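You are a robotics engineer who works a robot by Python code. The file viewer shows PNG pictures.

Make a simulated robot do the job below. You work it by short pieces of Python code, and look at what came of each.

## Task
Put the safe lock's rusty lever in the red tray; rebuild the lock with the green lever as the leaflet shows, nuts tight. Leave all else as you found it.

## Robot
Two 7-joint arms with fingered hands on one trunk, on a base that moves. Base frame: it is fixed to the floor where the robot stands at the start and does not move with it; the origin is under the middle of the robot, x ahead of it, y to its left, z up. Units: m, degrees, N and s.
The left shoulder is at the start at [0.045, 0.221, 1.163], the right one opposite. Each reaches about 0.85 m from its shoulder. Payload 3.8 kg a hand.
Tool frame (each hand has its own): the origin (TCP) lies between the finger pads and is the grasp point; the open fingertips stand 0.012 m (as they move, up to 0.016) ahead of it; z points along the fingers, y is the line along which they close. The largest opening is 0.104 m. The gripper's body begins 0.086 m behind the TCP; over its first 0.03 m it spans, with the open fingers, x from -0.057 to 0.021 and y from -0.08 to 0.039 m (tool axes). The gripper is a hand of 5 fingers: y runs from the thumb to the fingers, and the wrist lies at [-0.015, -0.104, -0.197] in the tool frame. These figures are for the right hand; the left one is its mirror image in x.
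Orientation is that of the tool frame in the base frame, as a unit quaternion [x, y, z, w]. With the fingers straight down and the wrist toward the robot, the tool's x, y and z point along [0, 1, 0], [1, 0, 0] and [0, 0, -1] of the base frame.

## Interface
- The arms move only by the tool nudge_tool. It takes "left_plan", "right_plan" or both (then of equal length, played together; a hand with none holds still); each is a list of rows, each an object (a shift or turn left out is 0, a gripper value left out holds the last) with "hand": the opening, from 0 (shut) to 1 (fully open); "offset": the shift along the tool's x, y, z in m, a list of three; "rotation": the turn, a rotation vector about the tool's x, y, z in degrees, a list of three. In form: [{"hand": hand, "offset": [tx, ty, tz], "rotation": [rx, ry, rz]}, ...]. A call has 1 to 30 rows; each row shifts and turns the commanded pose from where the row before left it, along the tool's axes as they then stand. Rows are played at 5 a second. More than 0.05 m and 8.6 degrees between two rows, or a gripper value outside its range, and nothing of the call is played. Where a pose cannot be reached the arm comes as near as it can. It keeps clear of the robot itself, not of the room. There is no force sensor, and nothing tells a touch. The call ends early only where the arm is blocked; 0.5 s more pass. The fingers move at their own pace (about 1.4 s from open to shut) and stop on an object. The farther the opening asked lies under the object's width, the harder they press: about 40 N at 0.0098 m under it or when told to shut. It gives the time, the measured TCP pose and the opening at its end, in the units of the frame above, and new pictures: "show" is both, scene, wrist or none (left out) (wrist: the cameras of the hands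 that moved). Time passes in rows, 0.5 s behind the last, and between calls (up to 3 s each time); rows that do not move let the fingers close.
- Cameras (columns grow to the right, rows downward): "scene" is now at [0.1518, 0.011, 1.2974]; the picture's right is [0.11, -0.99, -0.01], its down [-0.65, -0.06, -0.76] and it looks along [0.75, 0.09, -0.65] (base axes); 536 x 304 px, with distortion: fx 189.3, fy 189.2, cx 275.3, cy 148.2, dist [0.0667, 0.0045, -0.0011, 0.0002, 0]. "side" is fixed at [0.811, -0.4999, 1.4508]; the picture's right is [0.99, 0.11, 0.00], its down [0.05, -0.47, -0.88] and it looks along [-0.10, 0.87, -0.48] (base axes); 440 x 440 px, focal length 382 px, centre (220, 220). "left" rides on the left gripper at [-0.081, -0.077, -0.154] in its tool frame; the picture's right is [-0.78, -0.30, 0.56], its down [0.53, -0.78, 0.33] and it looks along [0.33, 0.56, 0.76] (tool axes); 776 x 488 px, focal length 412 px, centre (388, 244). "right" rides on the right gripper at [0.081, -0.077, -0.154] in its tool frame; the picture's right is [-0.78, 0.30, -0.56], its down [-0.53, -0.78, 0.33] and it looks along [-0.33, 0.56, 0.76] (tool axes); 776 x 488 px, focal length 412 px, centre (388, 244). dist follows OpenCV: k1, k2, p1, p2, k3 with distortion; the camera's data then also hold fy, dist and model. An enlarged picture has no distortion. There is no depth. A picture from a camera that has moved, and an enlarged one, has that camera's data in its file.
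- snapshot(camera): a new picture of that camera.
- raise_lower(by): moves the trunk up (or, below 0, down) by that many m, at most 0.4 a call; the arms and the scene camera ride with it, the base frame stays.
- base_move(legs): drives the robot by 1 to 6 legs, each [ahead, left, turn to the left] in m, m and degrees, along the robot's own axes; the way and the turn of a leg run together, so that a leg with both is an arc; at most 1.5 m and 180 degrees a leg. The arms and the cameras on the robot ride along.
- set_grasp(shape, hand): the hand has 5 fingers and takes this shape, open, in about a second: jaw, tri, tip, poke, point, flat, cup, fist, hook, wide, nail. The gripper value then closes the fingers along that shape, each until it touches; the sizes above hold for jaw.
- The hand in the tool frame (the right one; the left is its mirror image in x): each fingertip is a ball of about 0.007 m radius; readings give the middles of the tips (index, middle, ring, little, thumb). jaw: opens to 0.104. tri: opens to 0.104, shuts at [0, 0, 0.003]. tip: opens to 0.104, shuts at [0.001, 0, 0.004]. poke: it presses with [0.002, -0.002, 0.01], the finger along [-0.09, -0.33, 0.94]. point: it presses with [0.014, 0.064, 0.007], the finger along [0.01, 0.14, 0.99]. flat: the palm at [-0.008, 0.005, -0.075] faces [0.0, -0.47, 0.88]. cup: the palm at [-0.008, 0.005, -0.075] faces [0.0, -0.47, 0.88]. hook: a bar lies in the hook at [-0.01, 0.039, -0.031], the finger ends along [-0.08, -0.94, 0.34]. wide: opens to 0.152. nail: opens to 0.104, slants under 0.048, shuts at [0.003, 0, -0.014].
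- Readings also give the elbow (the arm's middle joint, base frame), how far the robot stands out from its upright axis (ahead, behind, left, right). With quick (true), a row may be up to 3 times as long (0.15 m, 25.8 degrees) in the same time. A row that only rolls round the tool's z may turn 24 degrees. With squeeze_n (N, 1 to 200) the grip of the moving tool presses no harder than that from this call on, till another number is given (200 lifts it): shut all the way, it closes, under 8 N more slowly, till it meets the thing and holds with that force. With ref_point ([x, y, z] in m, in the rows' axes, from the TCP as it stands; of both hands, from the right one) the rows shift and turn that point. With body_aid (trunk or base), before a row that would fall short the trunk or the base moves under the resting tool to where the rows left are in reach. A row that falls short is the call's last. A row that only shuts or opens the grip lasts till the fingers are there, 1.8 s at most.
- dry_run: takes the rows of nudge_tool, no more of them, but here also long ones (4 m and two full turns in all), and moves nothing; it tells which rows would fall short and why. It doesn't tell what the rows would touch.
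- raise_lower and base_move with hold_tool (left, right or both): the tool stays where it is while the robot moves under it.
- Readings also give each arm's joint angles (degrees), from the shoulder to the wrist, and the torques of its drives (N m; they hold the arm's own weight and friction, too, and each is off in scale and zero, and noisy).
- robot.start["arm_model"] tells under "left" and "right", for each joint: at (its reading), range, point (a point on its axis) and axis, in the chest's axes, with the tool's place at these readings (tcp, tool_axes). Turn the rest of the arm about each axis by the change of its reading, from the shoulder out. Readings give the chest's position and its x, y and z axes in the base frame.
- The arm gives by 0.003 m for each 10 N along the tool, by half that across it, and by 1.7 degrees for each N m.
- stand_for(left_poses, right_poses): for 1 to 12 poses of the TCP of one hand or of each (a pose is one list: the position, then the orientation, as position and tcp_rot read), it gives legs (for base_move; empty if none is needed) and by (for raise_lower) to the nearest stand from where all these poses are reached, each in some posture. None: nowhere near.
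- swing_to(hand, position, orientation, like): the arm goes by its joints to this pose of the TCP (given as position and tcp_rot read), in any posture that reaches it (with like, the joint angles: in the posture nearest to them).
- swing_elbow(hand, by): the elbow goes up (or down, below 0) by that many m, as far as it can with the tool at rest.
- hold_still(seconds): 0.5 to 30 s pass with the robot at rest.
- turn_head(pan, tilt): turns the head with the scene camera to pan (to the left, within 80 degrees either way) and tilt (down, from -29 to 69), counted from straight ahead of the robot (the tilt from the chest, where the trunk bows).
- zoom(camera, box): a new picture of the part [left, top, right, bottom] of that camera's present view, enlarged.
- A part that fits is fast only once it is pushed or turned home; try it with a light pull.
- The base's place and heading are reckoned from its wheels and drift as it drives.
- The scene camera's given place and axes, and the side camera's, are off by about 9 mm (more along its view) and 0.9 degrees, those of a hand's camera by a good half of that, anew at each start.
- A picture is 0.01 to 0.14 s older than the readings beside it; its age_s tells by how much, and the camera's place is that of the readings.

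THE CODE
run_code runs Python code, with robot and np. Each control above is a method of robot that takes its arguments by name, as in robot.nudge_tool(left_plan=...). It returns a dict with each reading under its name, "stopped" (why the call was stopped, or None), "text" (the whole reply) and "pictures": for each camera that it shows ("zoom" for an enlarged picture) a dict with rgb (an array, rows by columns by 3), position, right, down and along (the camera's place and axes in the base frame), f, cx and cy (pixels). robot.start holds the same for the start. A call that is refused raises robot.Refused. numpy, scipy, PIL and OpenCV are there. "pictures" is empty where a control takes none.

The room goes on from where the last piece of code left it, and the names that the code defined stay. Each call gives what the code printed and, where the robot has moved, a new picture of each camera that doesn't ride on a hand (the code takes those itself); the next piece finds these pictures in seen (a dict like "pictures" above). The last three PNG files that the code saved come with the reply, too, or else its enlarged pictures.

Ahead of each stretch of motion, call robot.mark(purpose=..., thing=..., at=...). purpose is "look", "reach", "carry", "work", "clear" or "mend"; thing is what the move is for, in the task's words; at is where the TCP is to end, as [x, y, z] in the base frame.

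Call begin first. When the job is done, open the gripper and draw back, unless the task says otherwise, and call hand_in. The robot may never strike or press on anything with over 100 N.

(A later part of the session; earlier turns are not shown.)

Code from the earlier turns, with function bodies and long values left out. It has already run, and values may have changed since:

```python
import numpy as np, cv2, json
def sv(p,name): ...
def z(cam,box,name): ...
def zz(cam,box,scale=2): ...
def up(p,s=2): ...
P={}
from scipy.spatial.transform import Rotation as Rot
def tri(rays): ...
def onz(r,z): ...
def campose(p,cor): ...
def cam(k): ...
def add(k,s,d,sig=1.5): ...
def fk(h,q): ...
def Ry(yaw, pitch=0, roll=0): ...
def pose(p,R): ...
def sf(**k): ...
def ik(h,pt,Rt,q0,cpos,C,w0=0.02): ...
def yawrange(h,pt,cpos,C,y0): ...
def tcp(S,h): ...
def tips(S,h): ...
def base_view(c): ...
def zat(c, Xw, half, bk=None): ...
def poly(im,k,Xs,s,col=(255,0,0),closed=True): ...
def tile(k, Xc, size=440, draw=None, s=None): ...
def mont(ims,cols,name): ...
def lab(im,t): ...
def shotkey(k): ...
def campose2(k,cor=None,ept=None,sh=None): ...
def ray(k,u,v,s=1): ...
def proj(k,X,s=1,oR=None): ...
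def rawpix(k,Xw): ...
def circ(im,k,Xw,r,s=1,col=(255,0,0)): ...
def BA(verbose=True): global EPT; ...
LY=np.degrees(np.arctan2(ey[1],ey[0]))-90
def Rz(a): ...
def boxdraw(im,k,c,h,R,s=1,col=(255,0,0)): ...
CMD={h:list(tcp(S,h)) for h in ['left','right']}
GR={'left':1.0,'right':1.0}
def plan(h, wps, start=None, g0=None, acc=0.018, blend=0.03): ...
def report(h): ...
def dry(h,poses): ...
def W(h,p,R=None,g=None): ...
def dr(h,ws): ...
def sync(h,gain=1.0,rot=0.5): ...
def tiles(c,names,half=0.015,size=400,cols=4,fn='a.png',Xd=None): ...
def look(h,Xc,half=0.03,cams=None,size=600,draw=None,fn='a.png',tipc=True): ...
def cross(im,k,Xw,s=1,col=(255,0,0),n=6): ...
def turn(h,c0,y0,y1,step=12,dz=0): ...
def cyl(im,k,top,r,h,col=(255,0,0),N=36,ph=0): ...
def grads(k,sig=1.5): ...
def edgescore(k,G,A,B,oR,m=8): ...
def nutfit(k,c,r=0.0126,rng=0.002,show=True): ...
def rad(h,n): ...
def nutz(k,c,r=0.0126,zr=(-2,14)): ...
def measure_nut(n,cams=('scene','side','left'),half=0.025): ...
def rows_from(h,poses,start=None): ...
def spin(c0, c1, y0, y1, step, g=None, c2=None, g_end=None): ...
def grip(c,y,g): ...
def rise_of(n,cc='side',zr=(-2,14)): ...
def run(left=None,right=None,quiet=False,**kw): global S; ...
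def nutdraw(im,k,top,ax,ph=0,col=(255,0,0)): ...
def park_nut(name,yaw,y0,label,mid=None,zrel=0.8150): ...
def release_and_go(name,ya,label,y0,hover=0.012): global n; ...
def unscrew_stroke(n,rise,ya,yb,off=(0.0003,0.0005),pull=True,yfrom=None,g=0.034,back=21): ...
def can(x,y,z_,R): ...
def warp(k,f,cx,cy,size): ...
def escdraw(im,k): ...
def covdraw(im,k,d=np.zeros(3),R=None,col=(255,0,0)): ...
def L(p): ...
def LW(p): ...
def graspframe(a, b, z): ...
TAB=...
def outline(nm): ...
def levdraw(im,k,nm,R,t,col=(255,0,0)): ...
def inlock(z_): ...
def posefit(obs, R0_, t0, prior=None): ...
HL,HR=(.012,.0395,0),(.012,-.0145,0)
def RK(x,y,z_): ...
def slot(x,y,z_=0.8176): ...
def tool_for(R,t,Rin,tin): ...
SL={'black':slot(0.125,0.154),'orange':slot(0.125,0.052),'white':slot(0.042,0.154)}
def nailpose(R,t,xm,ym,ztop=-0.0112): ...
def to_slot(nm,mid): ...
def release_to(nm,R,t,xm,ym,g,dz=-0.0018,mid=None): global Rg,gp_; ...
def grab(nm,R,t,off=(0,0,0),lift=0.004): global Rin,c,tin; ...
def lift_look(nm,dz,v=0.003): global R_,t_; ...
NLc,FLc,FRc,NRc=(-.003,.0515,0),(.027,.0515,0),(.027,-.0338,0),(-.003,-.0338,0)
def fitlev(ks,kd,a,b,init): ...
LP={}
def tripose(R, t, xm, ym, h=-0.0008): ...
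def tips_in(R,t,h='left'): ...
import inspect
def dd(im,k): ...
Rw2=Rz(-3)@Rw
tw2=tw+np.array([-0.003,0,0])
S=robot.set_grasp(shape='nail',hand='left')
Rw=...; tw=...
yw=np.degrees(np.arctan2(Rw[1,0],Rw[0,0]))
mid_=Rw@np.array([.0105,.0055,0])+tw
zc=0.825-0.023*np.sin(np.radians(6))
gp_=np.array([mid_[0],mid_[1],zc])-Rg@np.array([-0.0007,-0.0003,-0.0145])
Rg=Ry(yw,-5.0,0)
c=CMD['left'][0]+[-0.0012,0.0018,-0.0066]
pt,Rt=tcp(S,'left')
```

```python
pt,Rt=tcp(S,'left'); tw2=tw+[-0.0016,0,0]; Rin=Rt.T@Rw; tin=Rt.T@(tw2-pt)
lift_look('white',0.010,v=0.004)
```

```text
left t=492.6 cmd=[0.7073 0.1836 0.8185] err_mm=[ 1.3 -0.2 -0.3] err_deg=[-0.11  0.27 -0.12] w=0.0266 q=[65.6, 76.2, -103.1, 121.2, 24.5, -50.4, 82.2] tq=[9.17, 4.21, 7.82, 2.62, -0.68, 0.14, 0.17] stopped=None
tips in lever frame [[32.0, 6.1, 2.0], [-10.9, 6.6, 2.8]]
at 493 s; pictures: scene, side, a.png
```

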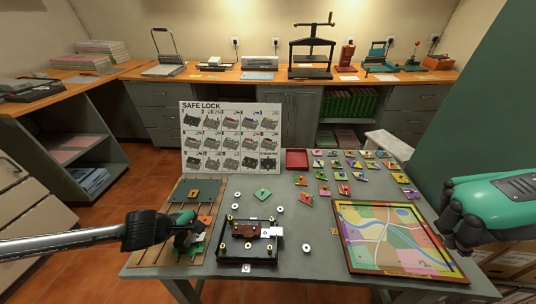

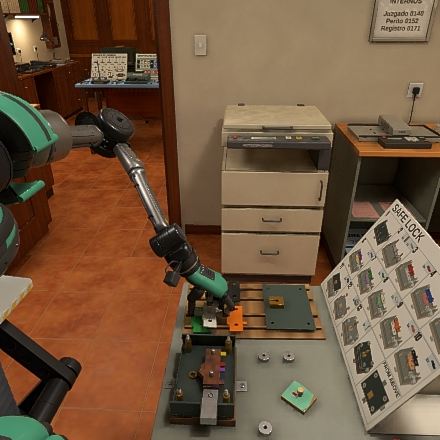

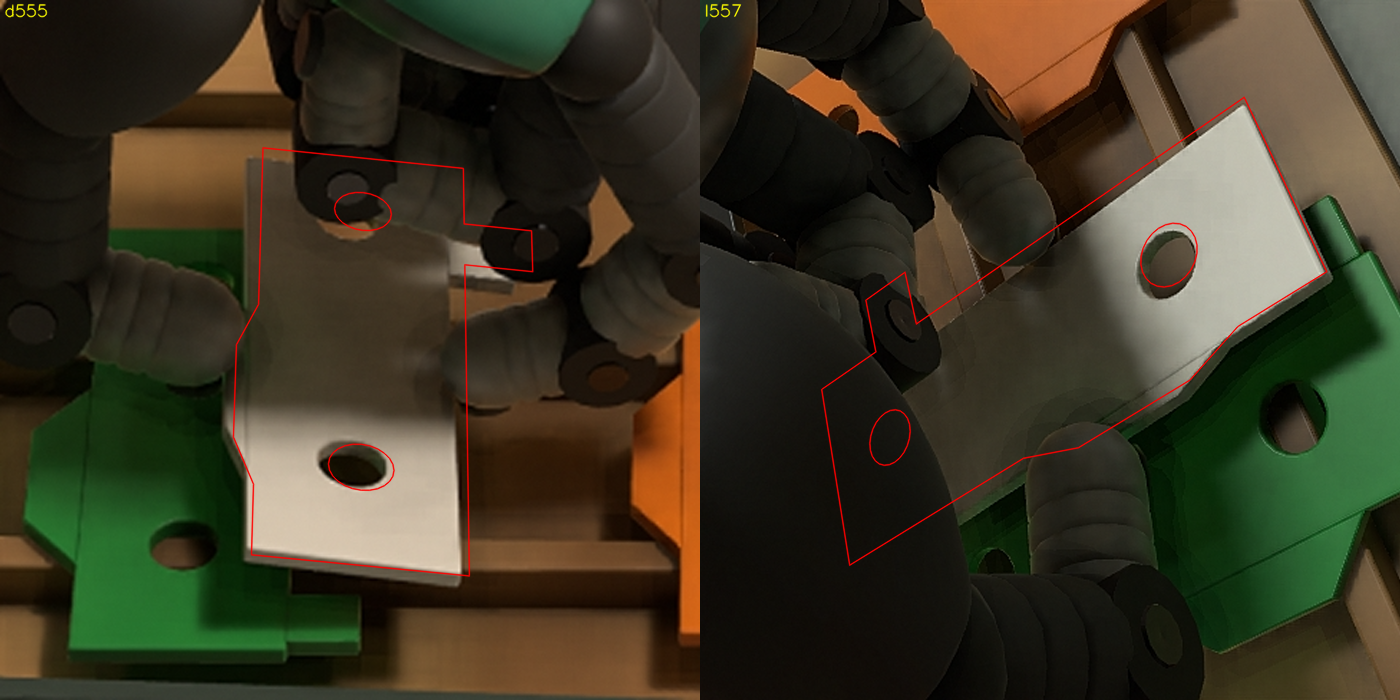

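```python
tin=tin+Rin@np.array([-0.001,0,-0.0008])
pp,Rp=tool_for(*SL['white'],Rin,tin); print(pp)
robot.mark(purpose='carry',thing='white lever',at=pp.tolist())
c=CMD['left'][0].copy()
run(left=plan('left',[(c+[-.004,.012,.003],None,None,0.012),(pp+[0,-.006,.013],Rp,None,0.022),(pp+[0,0,.001],Rp,None,0.006)],blend=0.01))
pt,Rt=tcp(S,'left'); R_,t_=Rt@Rin,pt+Rt@tin; tips_in(R_,t_); print(t_-SL['white'][1])
ims=look('left',R_@np.array([.0095,0.008,0])+t_,0.055,cams=['side','left'],size=700,draw=lambda im,k:levdraw(im,k,'white',R_,t_),tipc=False,fn='a.png')
```

```text
[0.6775 0.2835 0.8068]
left t=494.9 cmd=[0.6775 0.2835 0.8078] err_mm=[ 1.8 -0.2  0.7] err_deg=[-0.16 -0.06 -0.04] w=0.0262 q=[58.9, 91.4, -105.3, 119.5, 1.3, -32.4, 92.5] tq=[5.89, 5.31, 6.94, 1.36, -0.52, 0.03, 0.17] stopped=None
tips in lever frame [[31.7, 5.5, 3.8], [-11.3, 6.1, 1.5]]
[ 0.0018 -0.0001  0.0017]
at 495 s; pictures: scene, side, a.png
```

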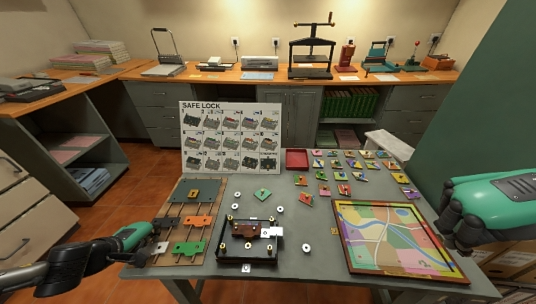

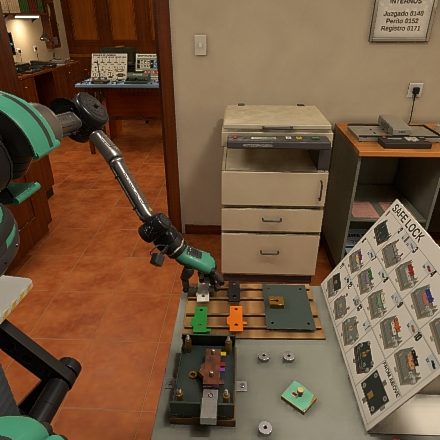

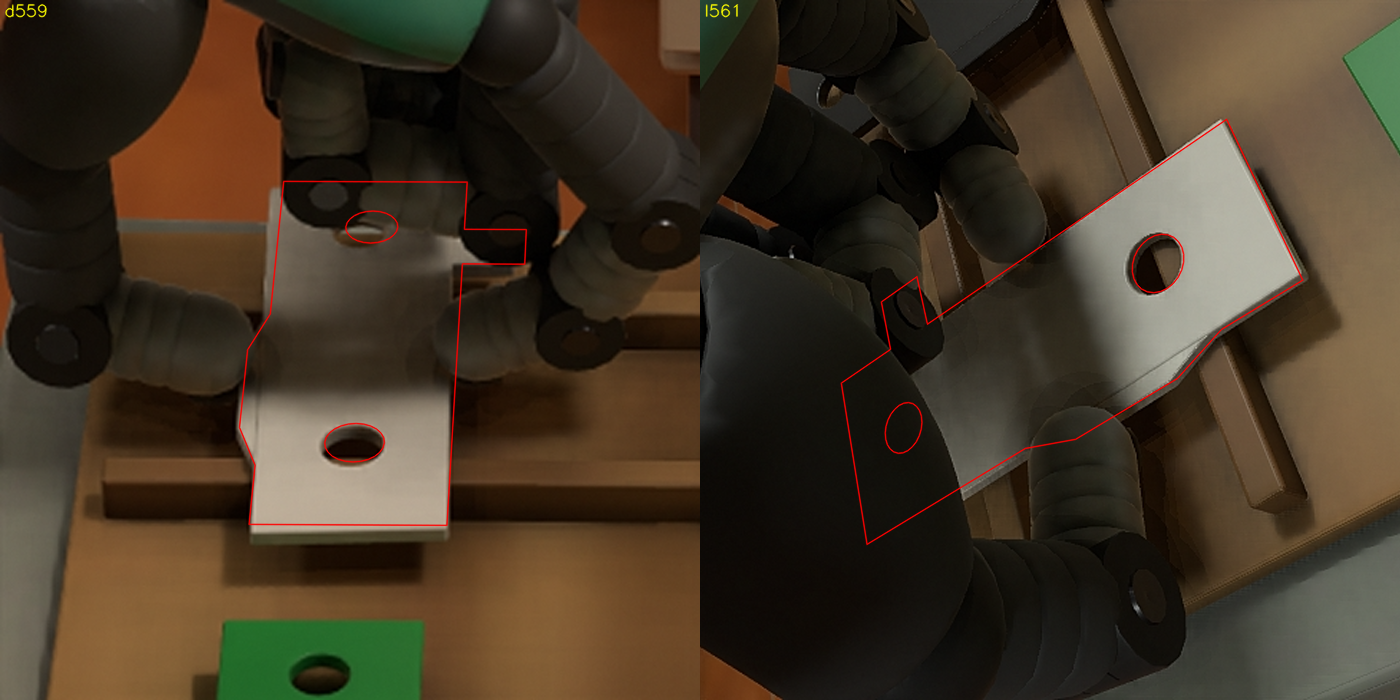

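```python
TR=np.array([1.107,-0.123,0.815])
ks=[];ims=[]
for c_ in ['scene','side']:
    k=zat(c_,TR,0.12); im=tile(k,TR,800); ims.append(lab(im,k))
mont(ims,2,'a.png')
for pit in (0,10,20,30):
  for yw_ in (3.5,-20):
    Rt=Ry(yw_,pit,0); print(pit,yw_,end=' ')
    r=robot.stand_for(left_poses=[[1.105,-0.123,0.81]+Rot.from_matrix(Rt).as_quat().tolist(),[0.735,0.015,0.84]+Rot.from_matrix(Ry(4,0,0)).as_quat().tolist()]); print(r['text'][:200].replace('\n',' '))
```

```text
0 3.5 legs: [[0.075, -0.3, 0.0]] by: -0.3
0 -20 legs: [[0.075, -0.3, 0.0]] by: -0.3
10 3.5 legs: [[0.0, -0.225, 0.0]] by: -0.3
10 -20 legs: [[0.075, -0.3, 0.0]] by: -0.3
20 3.5 legs: [[0.0, -0.225, 0.0]] by: -0.3
20 -20 legs: [[0.0, -0.225, 0.0]] by: -0.3
30 3.5 legs: [[0.0, -0.225, 0.0]] by: -0.3
30 -20 legs: [[0.0, -0.225, 0.0]] by: -0.3
at 499 s; pictures: scene, side, a.png
```

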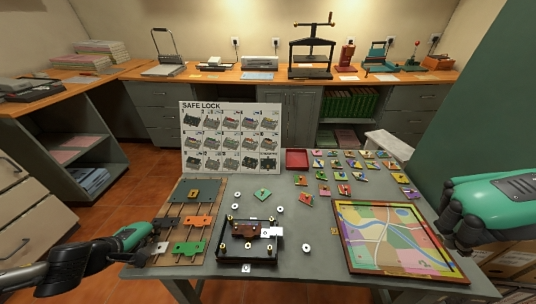

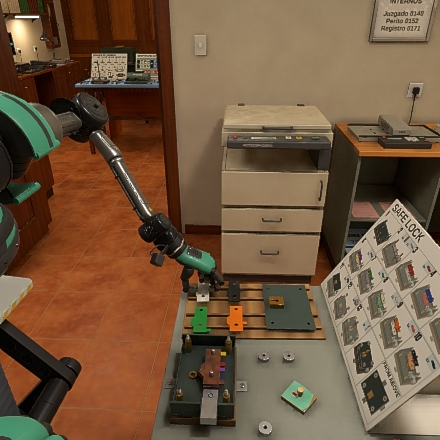

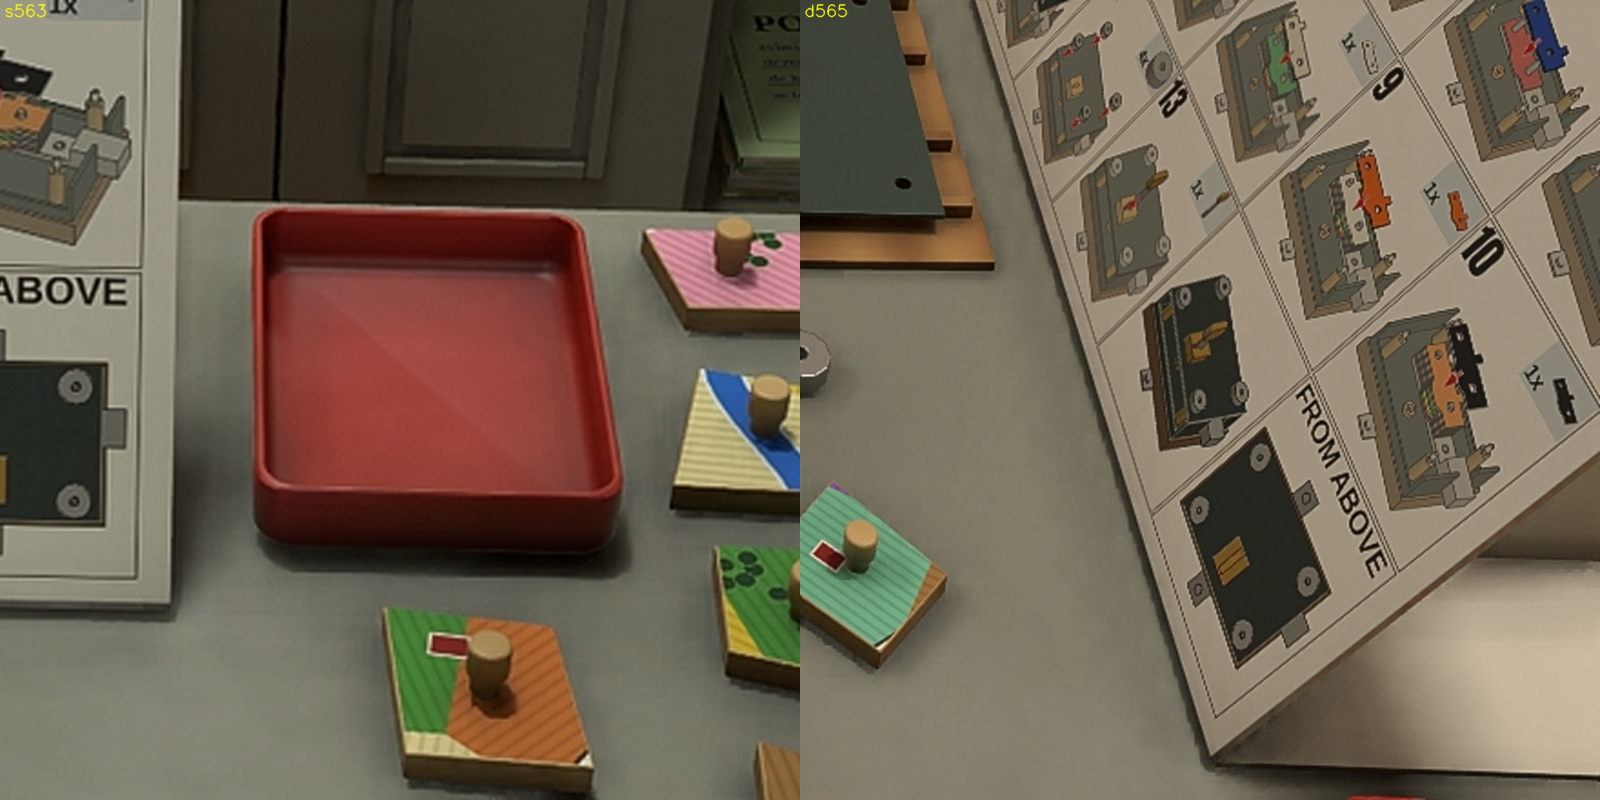

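```python
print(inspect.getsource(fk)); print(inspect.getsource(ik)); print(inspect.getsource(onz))
for uv in [(253,210),(583,209),(622,492),(254,489)]: print('rim',np.round(onz('s563',*uv,0.8013+0.026),4))
for uv in [(256,545),(612,548),(170,610)]: print('base',np.round(onz('s563',*uv,0.8013),4))
for uv in [(268,268),(575,268)]: print('floor',np.round(onz('s563',*uv,0.804),4))
print(np.round(onz('d565',1215-800,762,0.8013),4))
for pit in (0,10,15,20,30):
  for yw_ in (3.5,-20):
    Rt=Ry(yw_,pit,0); print(pit,yw_,end=' ')
    r=robot.dry_run(left_plan=rows_from('left',[(np.array([0.72,0.2,0.9]),Ry(0,0,0),None),(np.array([1.095,-0.123,0.81]),Rt,None)])); print(r['text'][:420].replace('\n',' '))
```

```text
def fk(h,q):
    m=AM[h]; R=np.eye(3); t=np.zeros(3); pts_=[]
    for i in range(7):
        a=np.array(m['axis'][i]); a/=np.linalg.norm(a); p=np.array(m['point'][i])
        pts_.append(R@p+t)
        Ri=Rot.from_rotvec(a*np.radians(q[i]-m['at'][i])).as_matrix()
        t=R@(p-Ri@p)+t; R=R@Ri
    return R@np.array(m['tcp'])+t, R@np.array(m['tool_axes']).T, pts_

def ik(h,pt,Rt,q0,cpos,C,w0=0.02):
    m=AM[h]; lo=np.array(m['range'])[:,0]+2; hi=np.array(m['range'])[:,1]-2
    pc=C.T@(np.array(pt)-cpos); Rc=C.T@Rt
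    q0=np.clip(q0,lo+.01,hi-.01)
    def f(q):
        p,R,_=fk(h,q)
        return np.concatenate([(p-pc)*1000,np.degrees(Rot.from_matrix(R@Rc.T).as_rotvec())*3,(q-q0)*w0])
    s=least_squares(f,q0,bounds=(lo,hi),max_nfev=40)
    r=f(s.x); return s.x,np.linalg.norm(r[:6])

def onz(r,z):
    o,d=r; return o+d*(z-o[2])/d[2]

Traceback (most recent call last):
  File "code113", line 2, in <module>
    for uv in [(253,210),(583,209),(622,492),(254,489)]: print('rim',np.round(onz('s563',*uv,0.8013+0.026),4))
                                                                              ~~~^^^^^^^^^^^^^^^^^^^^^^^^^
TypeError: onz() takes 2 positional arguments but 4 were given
at 499 s; pictures: none, as the robot has not moved
```

```python
for uv in [(253,210),(583,209),(622,492),(254,489)]: print('rim',np.round(onz(ray('s563',*uv),0.8013+0.026),4))
for uv in [(256,545),(612,548),(170,610)]: print('base',np.round(onz(ray('s563',*uv),0.8013),4))
for uv in [(268,268),(575,268)]: print('floor',np.round(onz(ray('s563',*uv),0.804),4))
print(np.round(onz(ray('d565',1215-800,762),0.8013),4))
for pit in (0,10,20,30):
  for yw_ in (3.5,-20):
    Rt=Ry(yw_,pit,0); print(pit,yw_,end=' ')
    r=robot.dry_run(left_plan=rows_from('left',[(np.array([0.72,0.2,0.9]),Ry(0,0,0),None),(np.array([1.095,-0.123,0.81]),Rt,None)])); print(r['text'][:520].replace('\n',' '))
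print(robot.start['chest position'],robot.start['chest axes'],robot.start['trunk travel left (down, up)'])
```

```text
rim [ 1.1788 -0.0731  0.8273]
rim [ 1.1904 -0.178   0.8273]
rim [ 1.0569 -0.1848  0.8273]
rim [ 1.0474 -0.0811  0.8273]
base [ 1.0521 -0.0823  0.8013]
base [ 1.0615 -0.1849  0.8013]
base [ 1.023  -0.0597  0.8013]
floor [ 1.1791 -0.0787  0.804 ]
floor [ 1.1895 -0.1777  0.804 ]
[ 1.0228 -0.0579  0.8013]
0 3.5 left hand would fall short: row 2 (row 2: the arm is stretched; short by 0.11 m and 1.0 degrees; the last pose is in reach with the trunk moved by -0.2 m; with body_aid the robot looks for a place from which the rows are in reach) left fingertips at the last pose, as now bent (base frame): [[1.116, -0.122, 0.825], [1.092, -0.113, 0.868], [1.089, -0.097, 0.875], [1.088, -0.085, 0.88], [1.073, -0.125, 0.825]]
0 -20 left hand would fall short: row 2 (row 2: the arm is stretched; short by 0.11 m and 5.0 degrees; the last pose is in reach with the trunk moved by -0.2 m; with body_aid the robot looks for a place from which the rows are in reach) left fingertips at the last pose, as now bent (base frame): [[1.114, -0.13, 0.825], [1.096, -0.112, 0.868], [1.1, -0.097, 0.875], [1.103, -0.085, 0.88], [1.074, -0.116, 0.825]]
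10 3.5 left hand would fall short: row 2 (row 2: the arm is stretched; short by 0.09 m and 2.0 degrees; the last pose is in reach with the trunk moved by -0.25 m; with body_aid the robot looks for a place from which the rows are in reach) left fingertips at the last pose, as now bent (base frame): [[1.113, -0.123, 0.828], [1.083, -0.114, 0.866], [1.078, -0.098, 0.873], [1.076, -0.086, 0.878], [1.071, -0.125, 0.821]]
10 -20 left hand would fall short: row 2 (row 2: the arm is stretched; short by 0.088 m and 4.0 degrees; the last pose is in reach with the trunk moved by -0.25 m; with body_aid the robot looks for a place from which the rows are in reach) left fingertips at the last pose, as now bent (base frame): [[1.112, -0.129, 0.828], [1.087, -0.109, 0.866], [1.089, -0.093, 0.873], [1.092, -0.081, 0.878], [1.072, -0.115, 0.821]]
20 3.5 left hand would fall short: row 2 (row 2: the arm is stretched; short by 0.076 m and 3.0 degrees; the last pose is in reach with the trunk moved by -0.2 m; with body_aid the robot looks for a place from which the rows are in reach) left fingertips at the last pose, as now bent (base frame): [[1.11, -0.123, 0.831], [1.073, -0.114, 0.863], [1.068, -0.098, 0.869], [1.065, -0.087, 0.874], [1.07, -0.125, 0.816]]
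20 -20 left hand would fall short: row 2 (row 2: the arm is stretched; short by 0.073 m and 4.0 degrees; the last pose is in reach with the trunk moved by -0.2 m; with body_aid the robot looks for a place from which the rows are in reach) left fingertips at the last pose, as now bent (base frame): [[1.109, -0.128, 0.831], [1.078, -0.106, 0.863], [1.08, -0.089, 0.869], [1.081, -0.077, 0.874], [1.071, -0.115, 0.816]]
30 3.5 left hand would fall short: row 2 (row 2: the arm is stretched; short by 0.069 m and 4.0 degrees; the last pose is in reach with the trunk moved by -0.2 m; with body_aid the robot looks for a place from which the rows are in reach) left fingertips at the last pose, as now bent (base frame): [[1.106, -0.123, 0.833], [1.064, -0.115, 0.859], [1.058, -0.099, 0.864], [1.054, -0.087, 0.867], [1.069, -0.125, 0.811]]
30 -20 left hand would fall short: row 2 (row 2: the arm is stretched; short by 0.062 m and 4.0 degrees; the last pose is in reach with the trunk moved by -0.15 m; with body_aid the robot looks for a place from which the rows are in reach) left fingertips at the last pose, as now bent (base frame): [[1.105, -0.127, 0.833], [1.07, -0.103, 0.859], [1.07, -0.086, 0.864], [1.071, -0.073, 0.867], [1.07, -0.114, 0.811]]
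[0.0067, 0.0, 1.168] [[0.9923, 0.0, -0.1235], [0.0, 1.0, -0.0001], [0.1235, 0.0001, 0.9923]] [-0.24, 0.216]
at 501 s; pictures: scene, side
```

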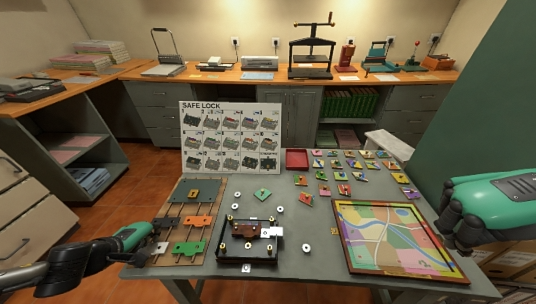

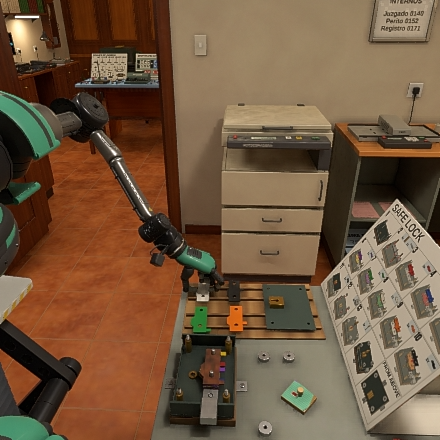

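```python
p=zz('side',[0,220,220,440]); P['dk']=p
im=np.asarray(p['rgb']).astype(np.uint8); print(im.shape)
im=tile('dk',None,800)
k2='dk'
sv(im,'a.png')
for uv in [(70,392),(0,340),(30,440)]:
    o,d=ray(base_view('side'),*uv)
    for y_ in (-0.1,-0.18): print(uv,y_,np.round(o+d*(y_-o[1])/d[1],3))
print([k for k in P if not k[1:].isdigit()])
```

```text
(440, 440, 3)
Traceback (most recent call last):
  File "code115", line 5, in <module>
    sv(im,'a.png')
    ~~^^^^^^^^^^^^
  File "code1", line 5, in sv
    Image.fromarray(np.asarray(p['rgb']).astype(np.uint8)).save(name)
                               ~^^^^^^^
IndexError: only integers, slices (`:`), ellipsis (`...`), numpy.newaxis (`None`) and integer or boolean arrays are valid indices
at 503 s; pictures: 782_zoom.png
```

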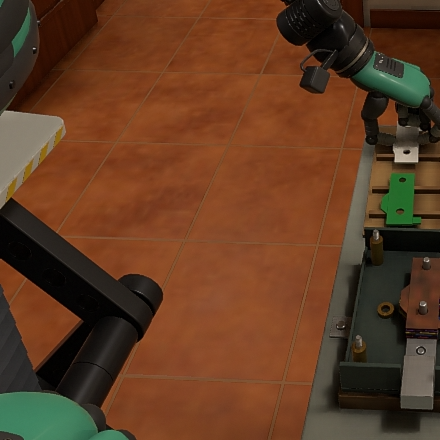

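```python
bv=base_view('side')
for nm,uv in [('knee',(68,375)),('knee front',(81,368)),('plate corner',(32,280)),('plate2',(0,322))]:
    o,d=ray(bv,*uv)
    for y_ in (0.1,-0.0,-0.1,-0.2): print(nm,y_,np.round(o+d*(y_-o[1])/d[1],3))
ks=[k for k in P if not k[1:].isdigit()]; print(ks)
print(robot.start['pictures'].keys())
a=np.asarray(robot.start['pictures']['side']['rgb']).astype(np.uint8)
mont([cv2.resize(a,(800,800)),cv2.resize(np.asarray(P[bv]['rgb']).astype(np.uint8),(800,800))],2,'a.png')
```

```text
knee 0.1 [0.366 0.1   0.674]
knee -0.0 [0.44  0.    0.803]
knee -0.1 [ 0.514 -0.1    0.933]
knee -0.2 [ 0.588 -0.2    1.063]
knee front 0.1 [0.404 0.1   0.703]
knee front -0.0 [0.472 0.    0.828]
knee front -0.1 [ 0.54  -0.1    0.953]
knee front -0.2 [ 0.607 -0.2    1.078]
plate corner 0.1 [0.344 0.1   0.962]
plate corner -0.0 [0.421 0.    1.044]
plate corner -0.1 [ 0.499 -0.1    1.126]
plate corner -0.2 [ 0.577 -0.2    1.208]
plate2 0.1 [0.233 0.1   0.834]
plate2 -0.0 [0.329 0.    0.937]
plate2 -0.1 [ 0.426 -0.1    1.04 ]
plate2 -0.2 [ 0.522 -0.2    1.143]
['left0', 'right0', 'dk']
dict_keys(['scene', 'right', 'left', 'side'])
at 505 s; pictures: a.png
```

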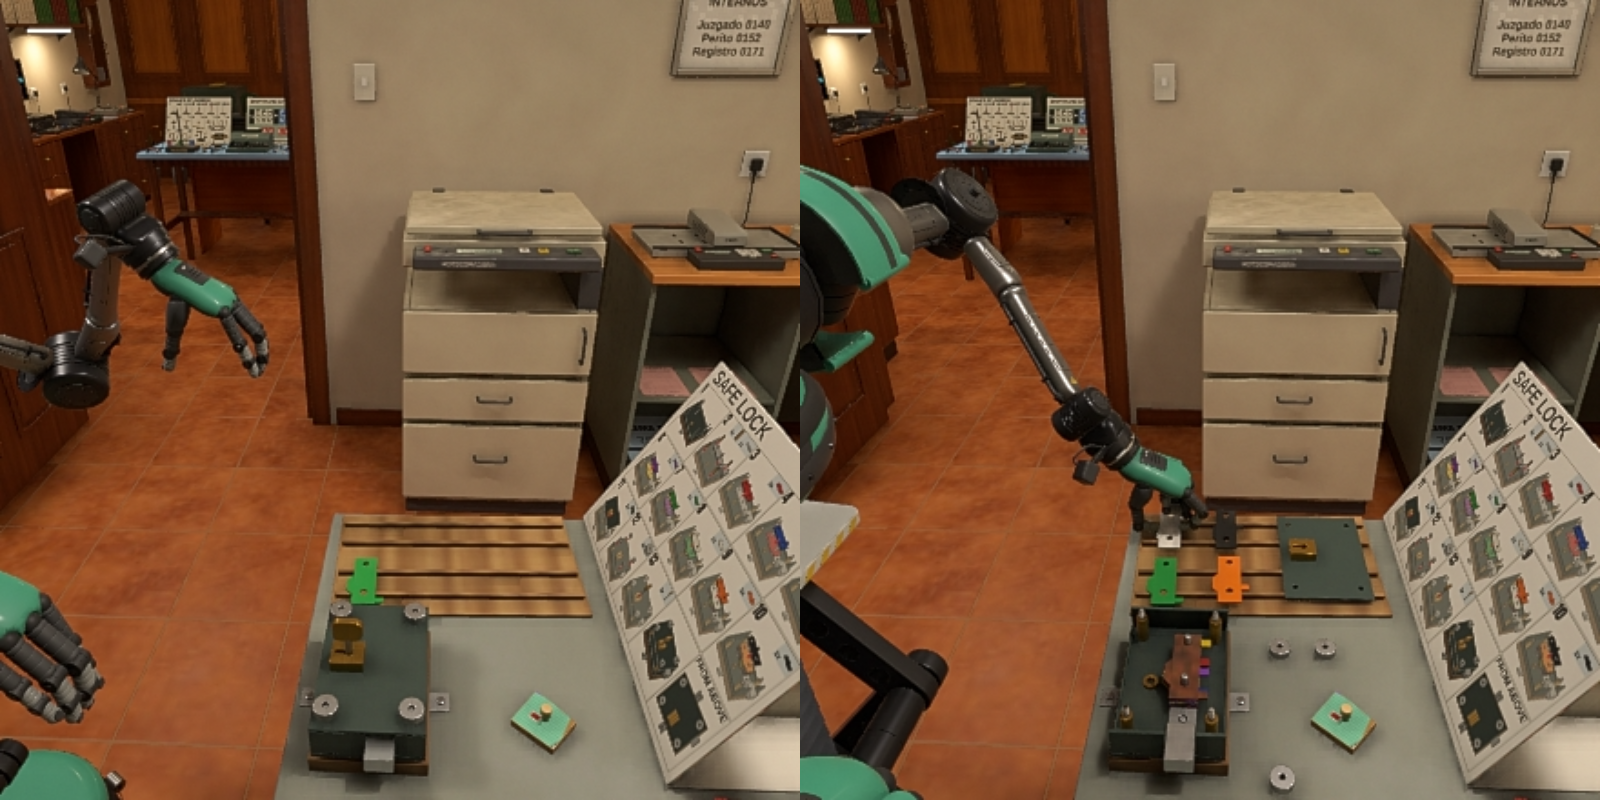

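```python
Rr,tr=inlock(0.848)
c=CMD['left'][0]+[0,0,-0.0012]
robot.mark(purpose='carry',thing='white lever',at=c.tolist())
run(left=[W('left',c,None,0.0),W('left',c,None,0.0),W('left',c,None,0.042)])
# rusty: index at y=0.0115 (beside the purple tab), thumb at y=0.005 on the belly
sk=np.degrees(np.arctan2(0.0065,0.0475))
Rg=Ry(LY+sk,0,0)
mid_=Rr@np.array([0.00825,0.00825,0.0025])+tr
gp_=mid_-Rg@np.array([-0.0012,-0.0005,-0.0138]); print(gp_)
robot.mark(purpose='reach',thing='rusty lever',at=gp_.tolist())
ps=plan('left',[(c+[0,0,.03],None,None,0.014),([0.70,0.16,0.888],Rg,0.046,0.04),(gp_+[0,0,.045],Rg,None,0.04),(gp_+[0,0,.008],Rg,None,0.008)],blend=0.02)
run(left=ps); tips_in(Rr,tr); print(S['left_fingertips'])
ims=look('left',Rr@np.array([.008,.008,0])+tr,0.045,cams=['side','left'],size=800,draw=lambda im,k:levdraw(im,k,'rusty' if 'rusty' in TAB else 'green',Rr,tr))
```

```text
left t=507.2 cmd=[0.6775 0.2835 0.8066] err_mm=[ 0.5 -0.2 -0.2] err_deg=[-0.16 -0.06 -0.04] w=0.0418 q=[58.8, 91.1, -105.4, 119.2, 0.8, -32.4, 92.9] tq=[6.19, 5.56, 6.87, 1.47, -0.5, 0.03, 0.18] stopped=None
[0.7327 0.0189 0.8367]
left t=510.9 cmd=[0.7327 0.0189 0.8447] err_mm=[0.2 0.8 0.5] err_deg=[-0.18  0.14  0.03] w=0.0449 q=[66.7, 47.2, -100.5, 120.1, 20.8, -78.0, 100.1] tq=[11.51, 1.43, 7.86, 2.66, -0.91, 0.02, 0.21] stopped=None
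tips in lever frame [[38.6, 13.0, 10.9], [-21.0, 5.5, 12.7]]
[[-0.0014, 0.0298, -0.0138], [0.0086, -0.0043, -0.0466], [0.0246, -0.0066, -0.0547], [0.0371, -0.0077, -0.062], [-0.0007, -0.0303, -0.0154]]
at 511 s; pictures: scene, side, a.png
```

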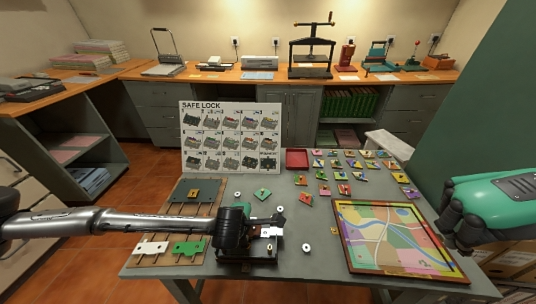

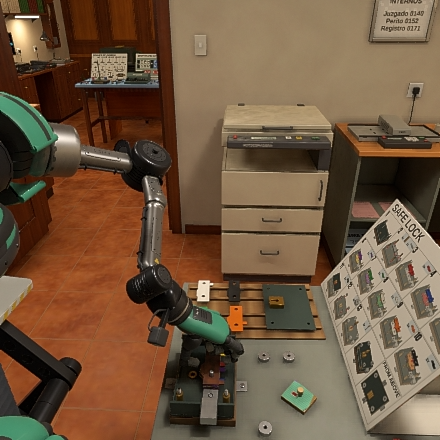

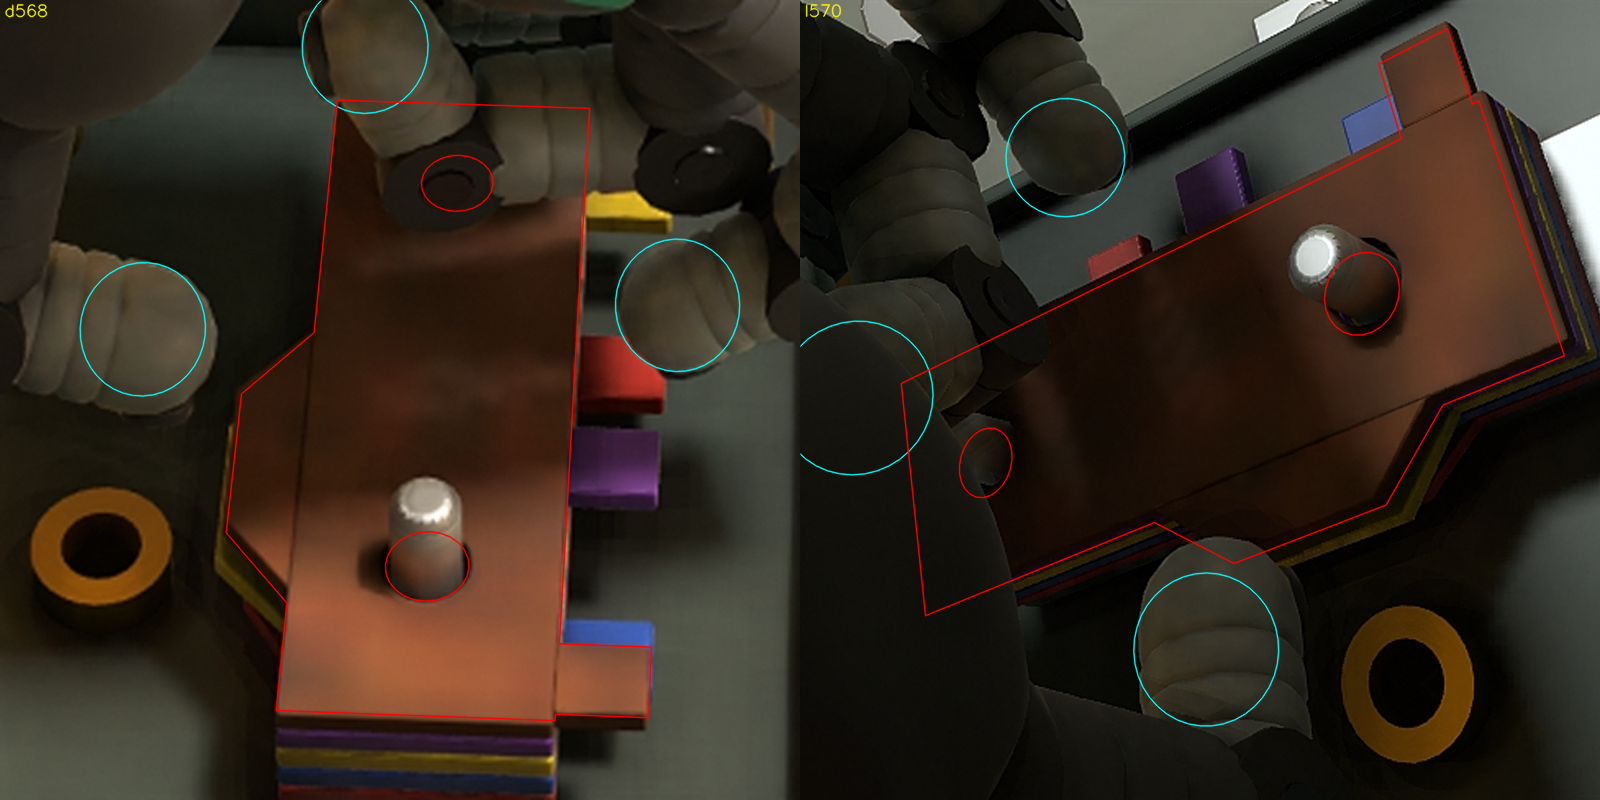

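```python
rn='rusty' if 'rusty' in TAB else 'green'
ims=grab(rn,Rr,tr,off=(0,-0.0008,-0.0004)); print(S['left_fingertips'])
```

```text
left t=515.7 cmd=[0.7327 0.0181 0.8363] err_mm=[0.5 1.5 0.9] err_deg=[-0.18  0.14  0.12] w=0.0321 q=[65.9, 46.7, -100.8, 119.1, 19.8, -77.5, 100.5] tq=[11.99, 0.84, 8.2, 3.65, -0.93, 0.57, 0.26] stopped=None
tips in lever frame [[32.4, 11.0, 1.8], [-16.5, 4.5, 4.2]]
[[-0.0024, 0.0231, -0.0127], [0.0088, -0.0037, -0.0528], [0.0248, -0.0067, -0.0594], [0.0363, -0.0074, -0.0662], [-0.0021, -0.0262, -0.0149]]
at 516 s; pictures: scene, side, a.png
```

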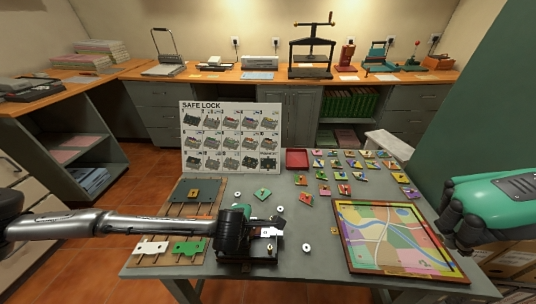

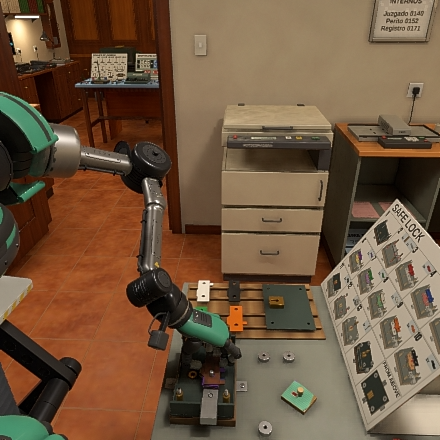

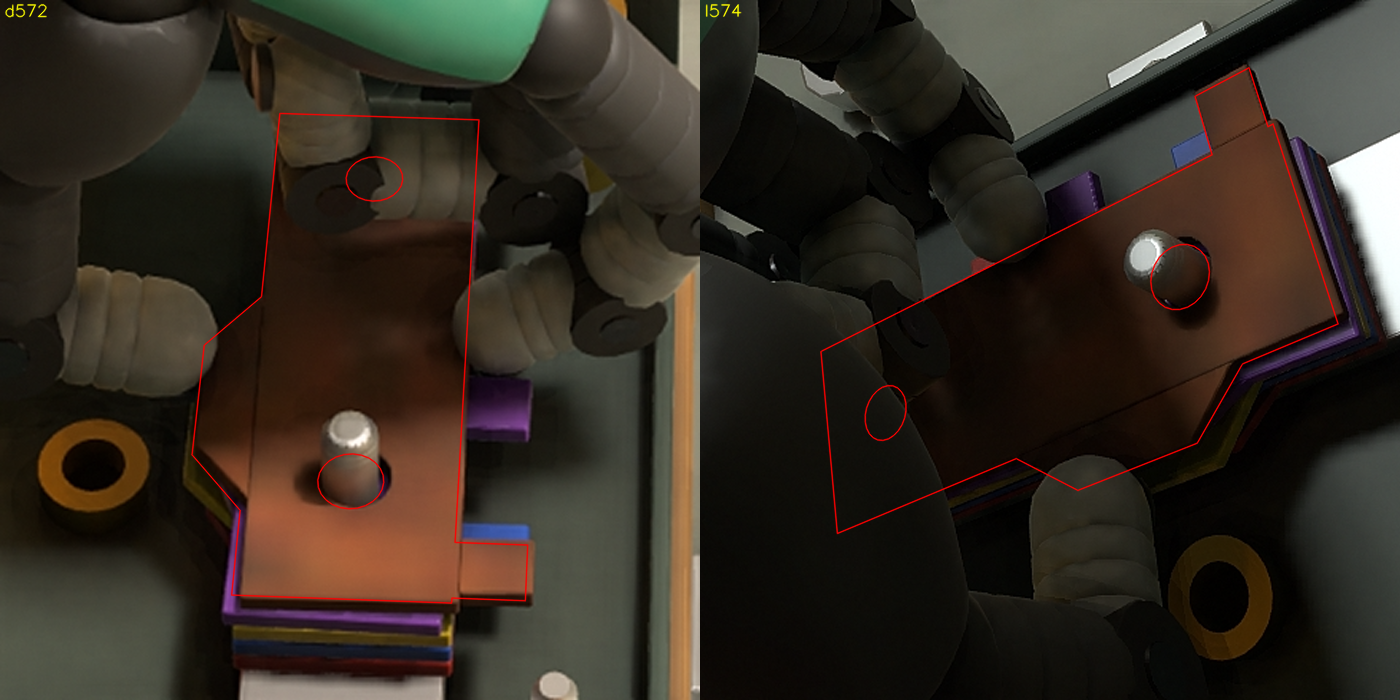

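```python
robot.mark(purpose='carry',thing='rusty lever',at=[1.112,-0.129,0.80])
lift_look(rn,0.020,v=0.005)
```

```text
left t=517.3 cmd=[0.7327 0.0181 0.8563] err_mm=[ 0.2 -0.1  1.5] err_deg=[-0.25  0.06  0.03] w=0.0246 q=[68.0, 47.5, -100.2, 121.6, 22.2, -79.1, 99.8] tq=[11.72, 1.52, 8.0, 2.27, -0.86, -0.03, 0.14] stopped=None
tips in lever frame [[24.9, 9.1, 4.6], [-11.0, 5.2, 4.9]]
at 518 s; pictures: scene, side, a.png
```

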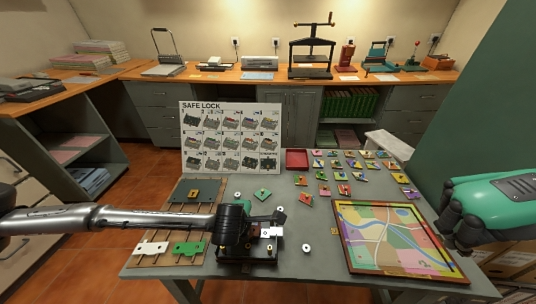

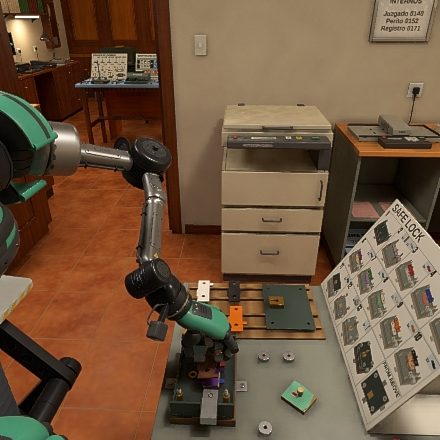

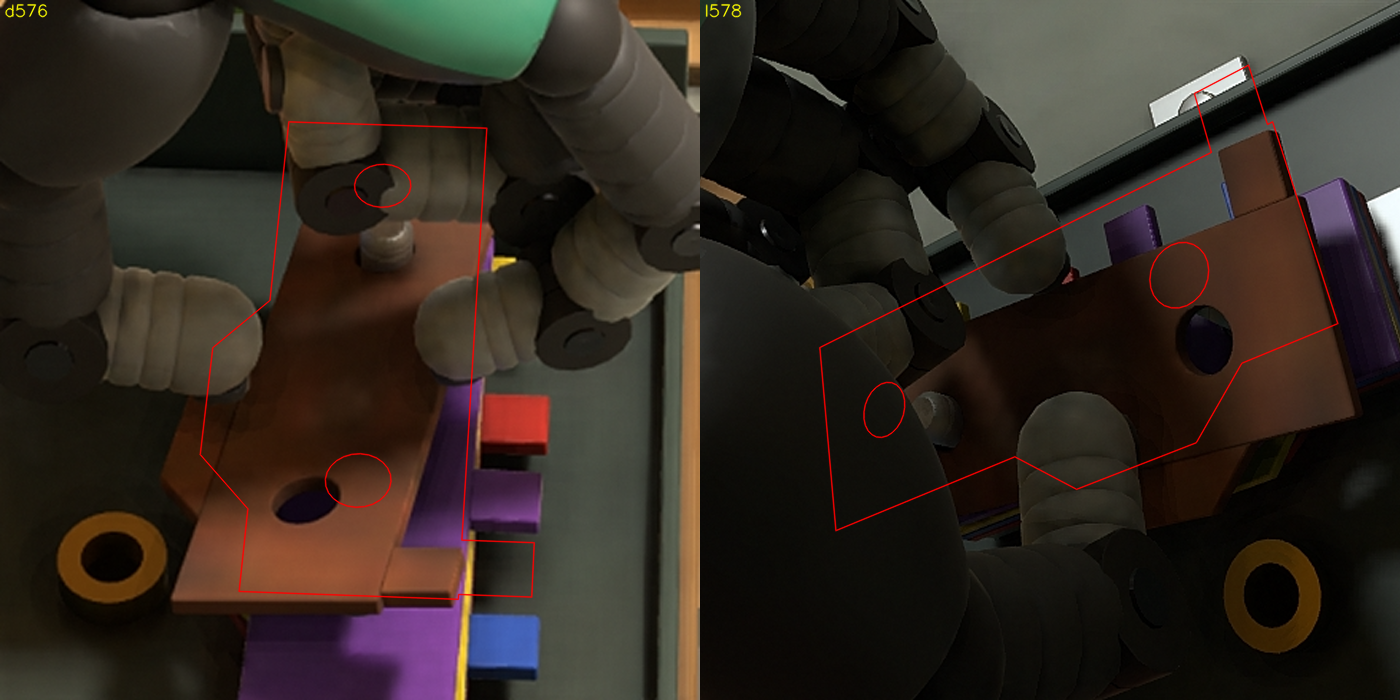

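```python
robot.mark(purpose='mend',thing='rusty lever',at=[0.728,0.014,0.846])
c=CMD['left'][0].copy()
run(left=[W('left',c+[-0.002,-0.001,0.002],Ry(LY+1,0,0),0.036),W('left',c+[-0.004,-0.002,0.003],Ry(LY-5,0,0),0.048)])
ims=look('left',Rr@np.array([.006,.008,0.008])+tr,0.055,cams=['side','left'],size=900,tipc=False)
```

```text
left t=518.6 cmd=[0.7287 0.0161 0.8593] err_mm=[-0.4 -0.5 -0.5] err_deg=[0.08 0.08 0.08] w=0.0442 q=[69.4, 51.6, -101.7, 123.7, 21.5, -69.6, 89.3] tq=[11.56, 2.14, 8.23, 2.8, -0.78, 0.17, 0.22] stopped=None
at 519 s; pictures: scene, side, a.png
```

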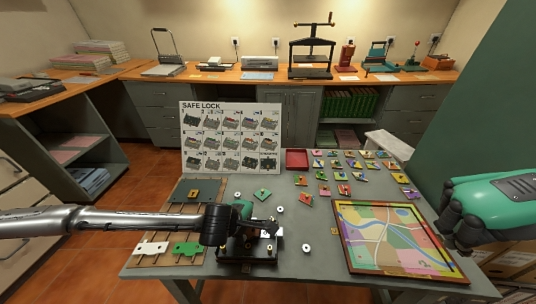

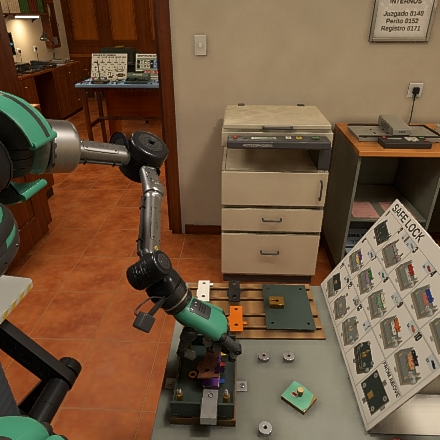

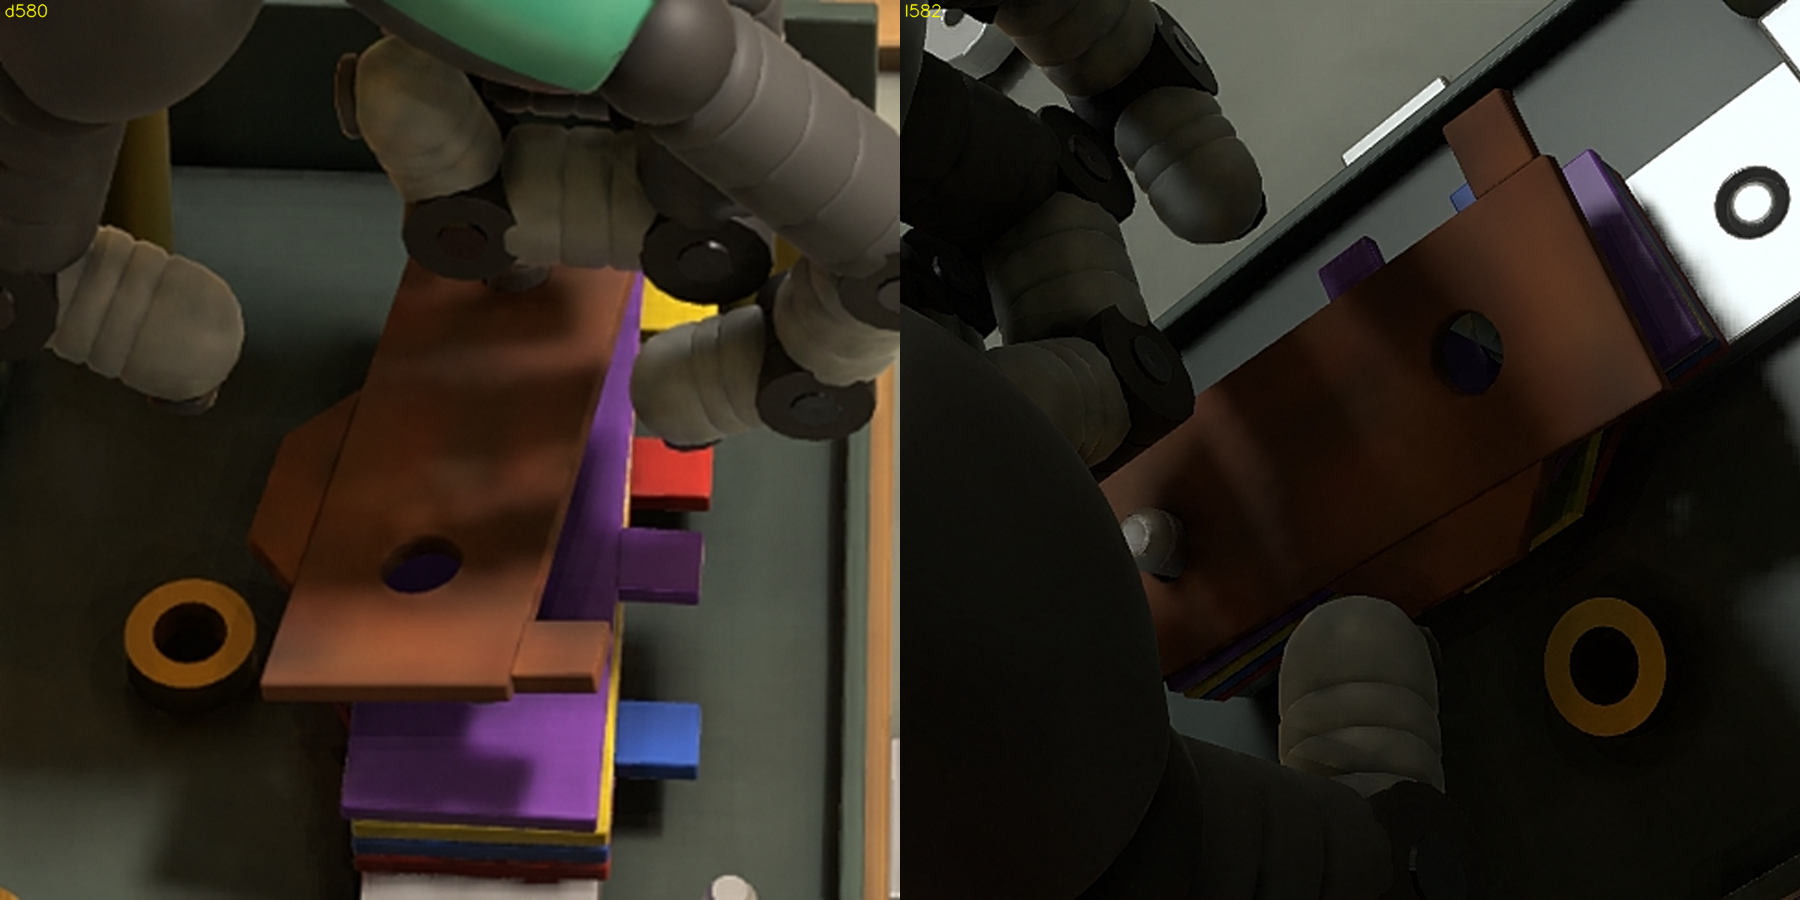

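```python
obs=[(NRc,'d580',263,685),(FRc,'d580',510,686),(HR,'d580',421,564),((-.0105,.008,0),'d580',287,433),((-.0105,-.011,0),'d580',250,537),((-.003,.017,0),'d580',361,391),((.037,-.024,0),'d580',609,622),((.037,-.033,0),'d580',598,677),
(FRc,'l582',646,156),(NRc,'l582',763,384),(HR,'l582',568,352),((.037,-.033,0),'l582',599,88),((.037,-.024,0),'l582',543,124),((-.0105,-.011,0),'l582',628,550)]
R2,t2=posefit(obs,Rr,tr+[0,0,.008]); print(np.round(R2,3),t2, Rot.from_matrix(R2).as_euler('ZYX',degrees=True))
print('holeL',L(R2@np.array(HL)+t2),'holeR',L(R2@np.array(HR)+t2),'NL',R2@np.array(NLc)+t2,'FL',R2@np.array(FLc)+t2)
ims=[]
for k in ('d580','l582'):
    im=np.asarray(P[k]['rgb']).astype(np.uint8).copy(); im=(255*(im/255.)**0.6).astype(np.uint8); levdraw(im,k,rn,R2,t2); ims.append(im)
mont(ims,2,'a.png'); tips_in(R2,t2)
```

```text
res [-1. -4.  2. -3.  2.  0. -1.  2. -2.  6.  0. -6.  4.  0. -0.  1. -3. -3.  0.  7.  2. -0.  3. -3.  1.  3.  0. -2.]
[[ 0.982  0.076 -0.172]
 [-0.05   0.987  0.149]
 [ 0.181 -0.138  0.974]] [0.719  0.0106 0.8571] [ -2.9233 -10.4417  -8.076 ]
holeL [0.0117 0.0394 0.8538] holeR [ 0.0041 -0.0135  0.8613] NL [0.72   0.0616 0.8494] FL [0.7494 0.0601 0.8549]
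tips in lever frame [[41.2, 4.1, 8.6], [-18.5, 1.2, 19.3]]
at 519 s; pictures: a.png
```

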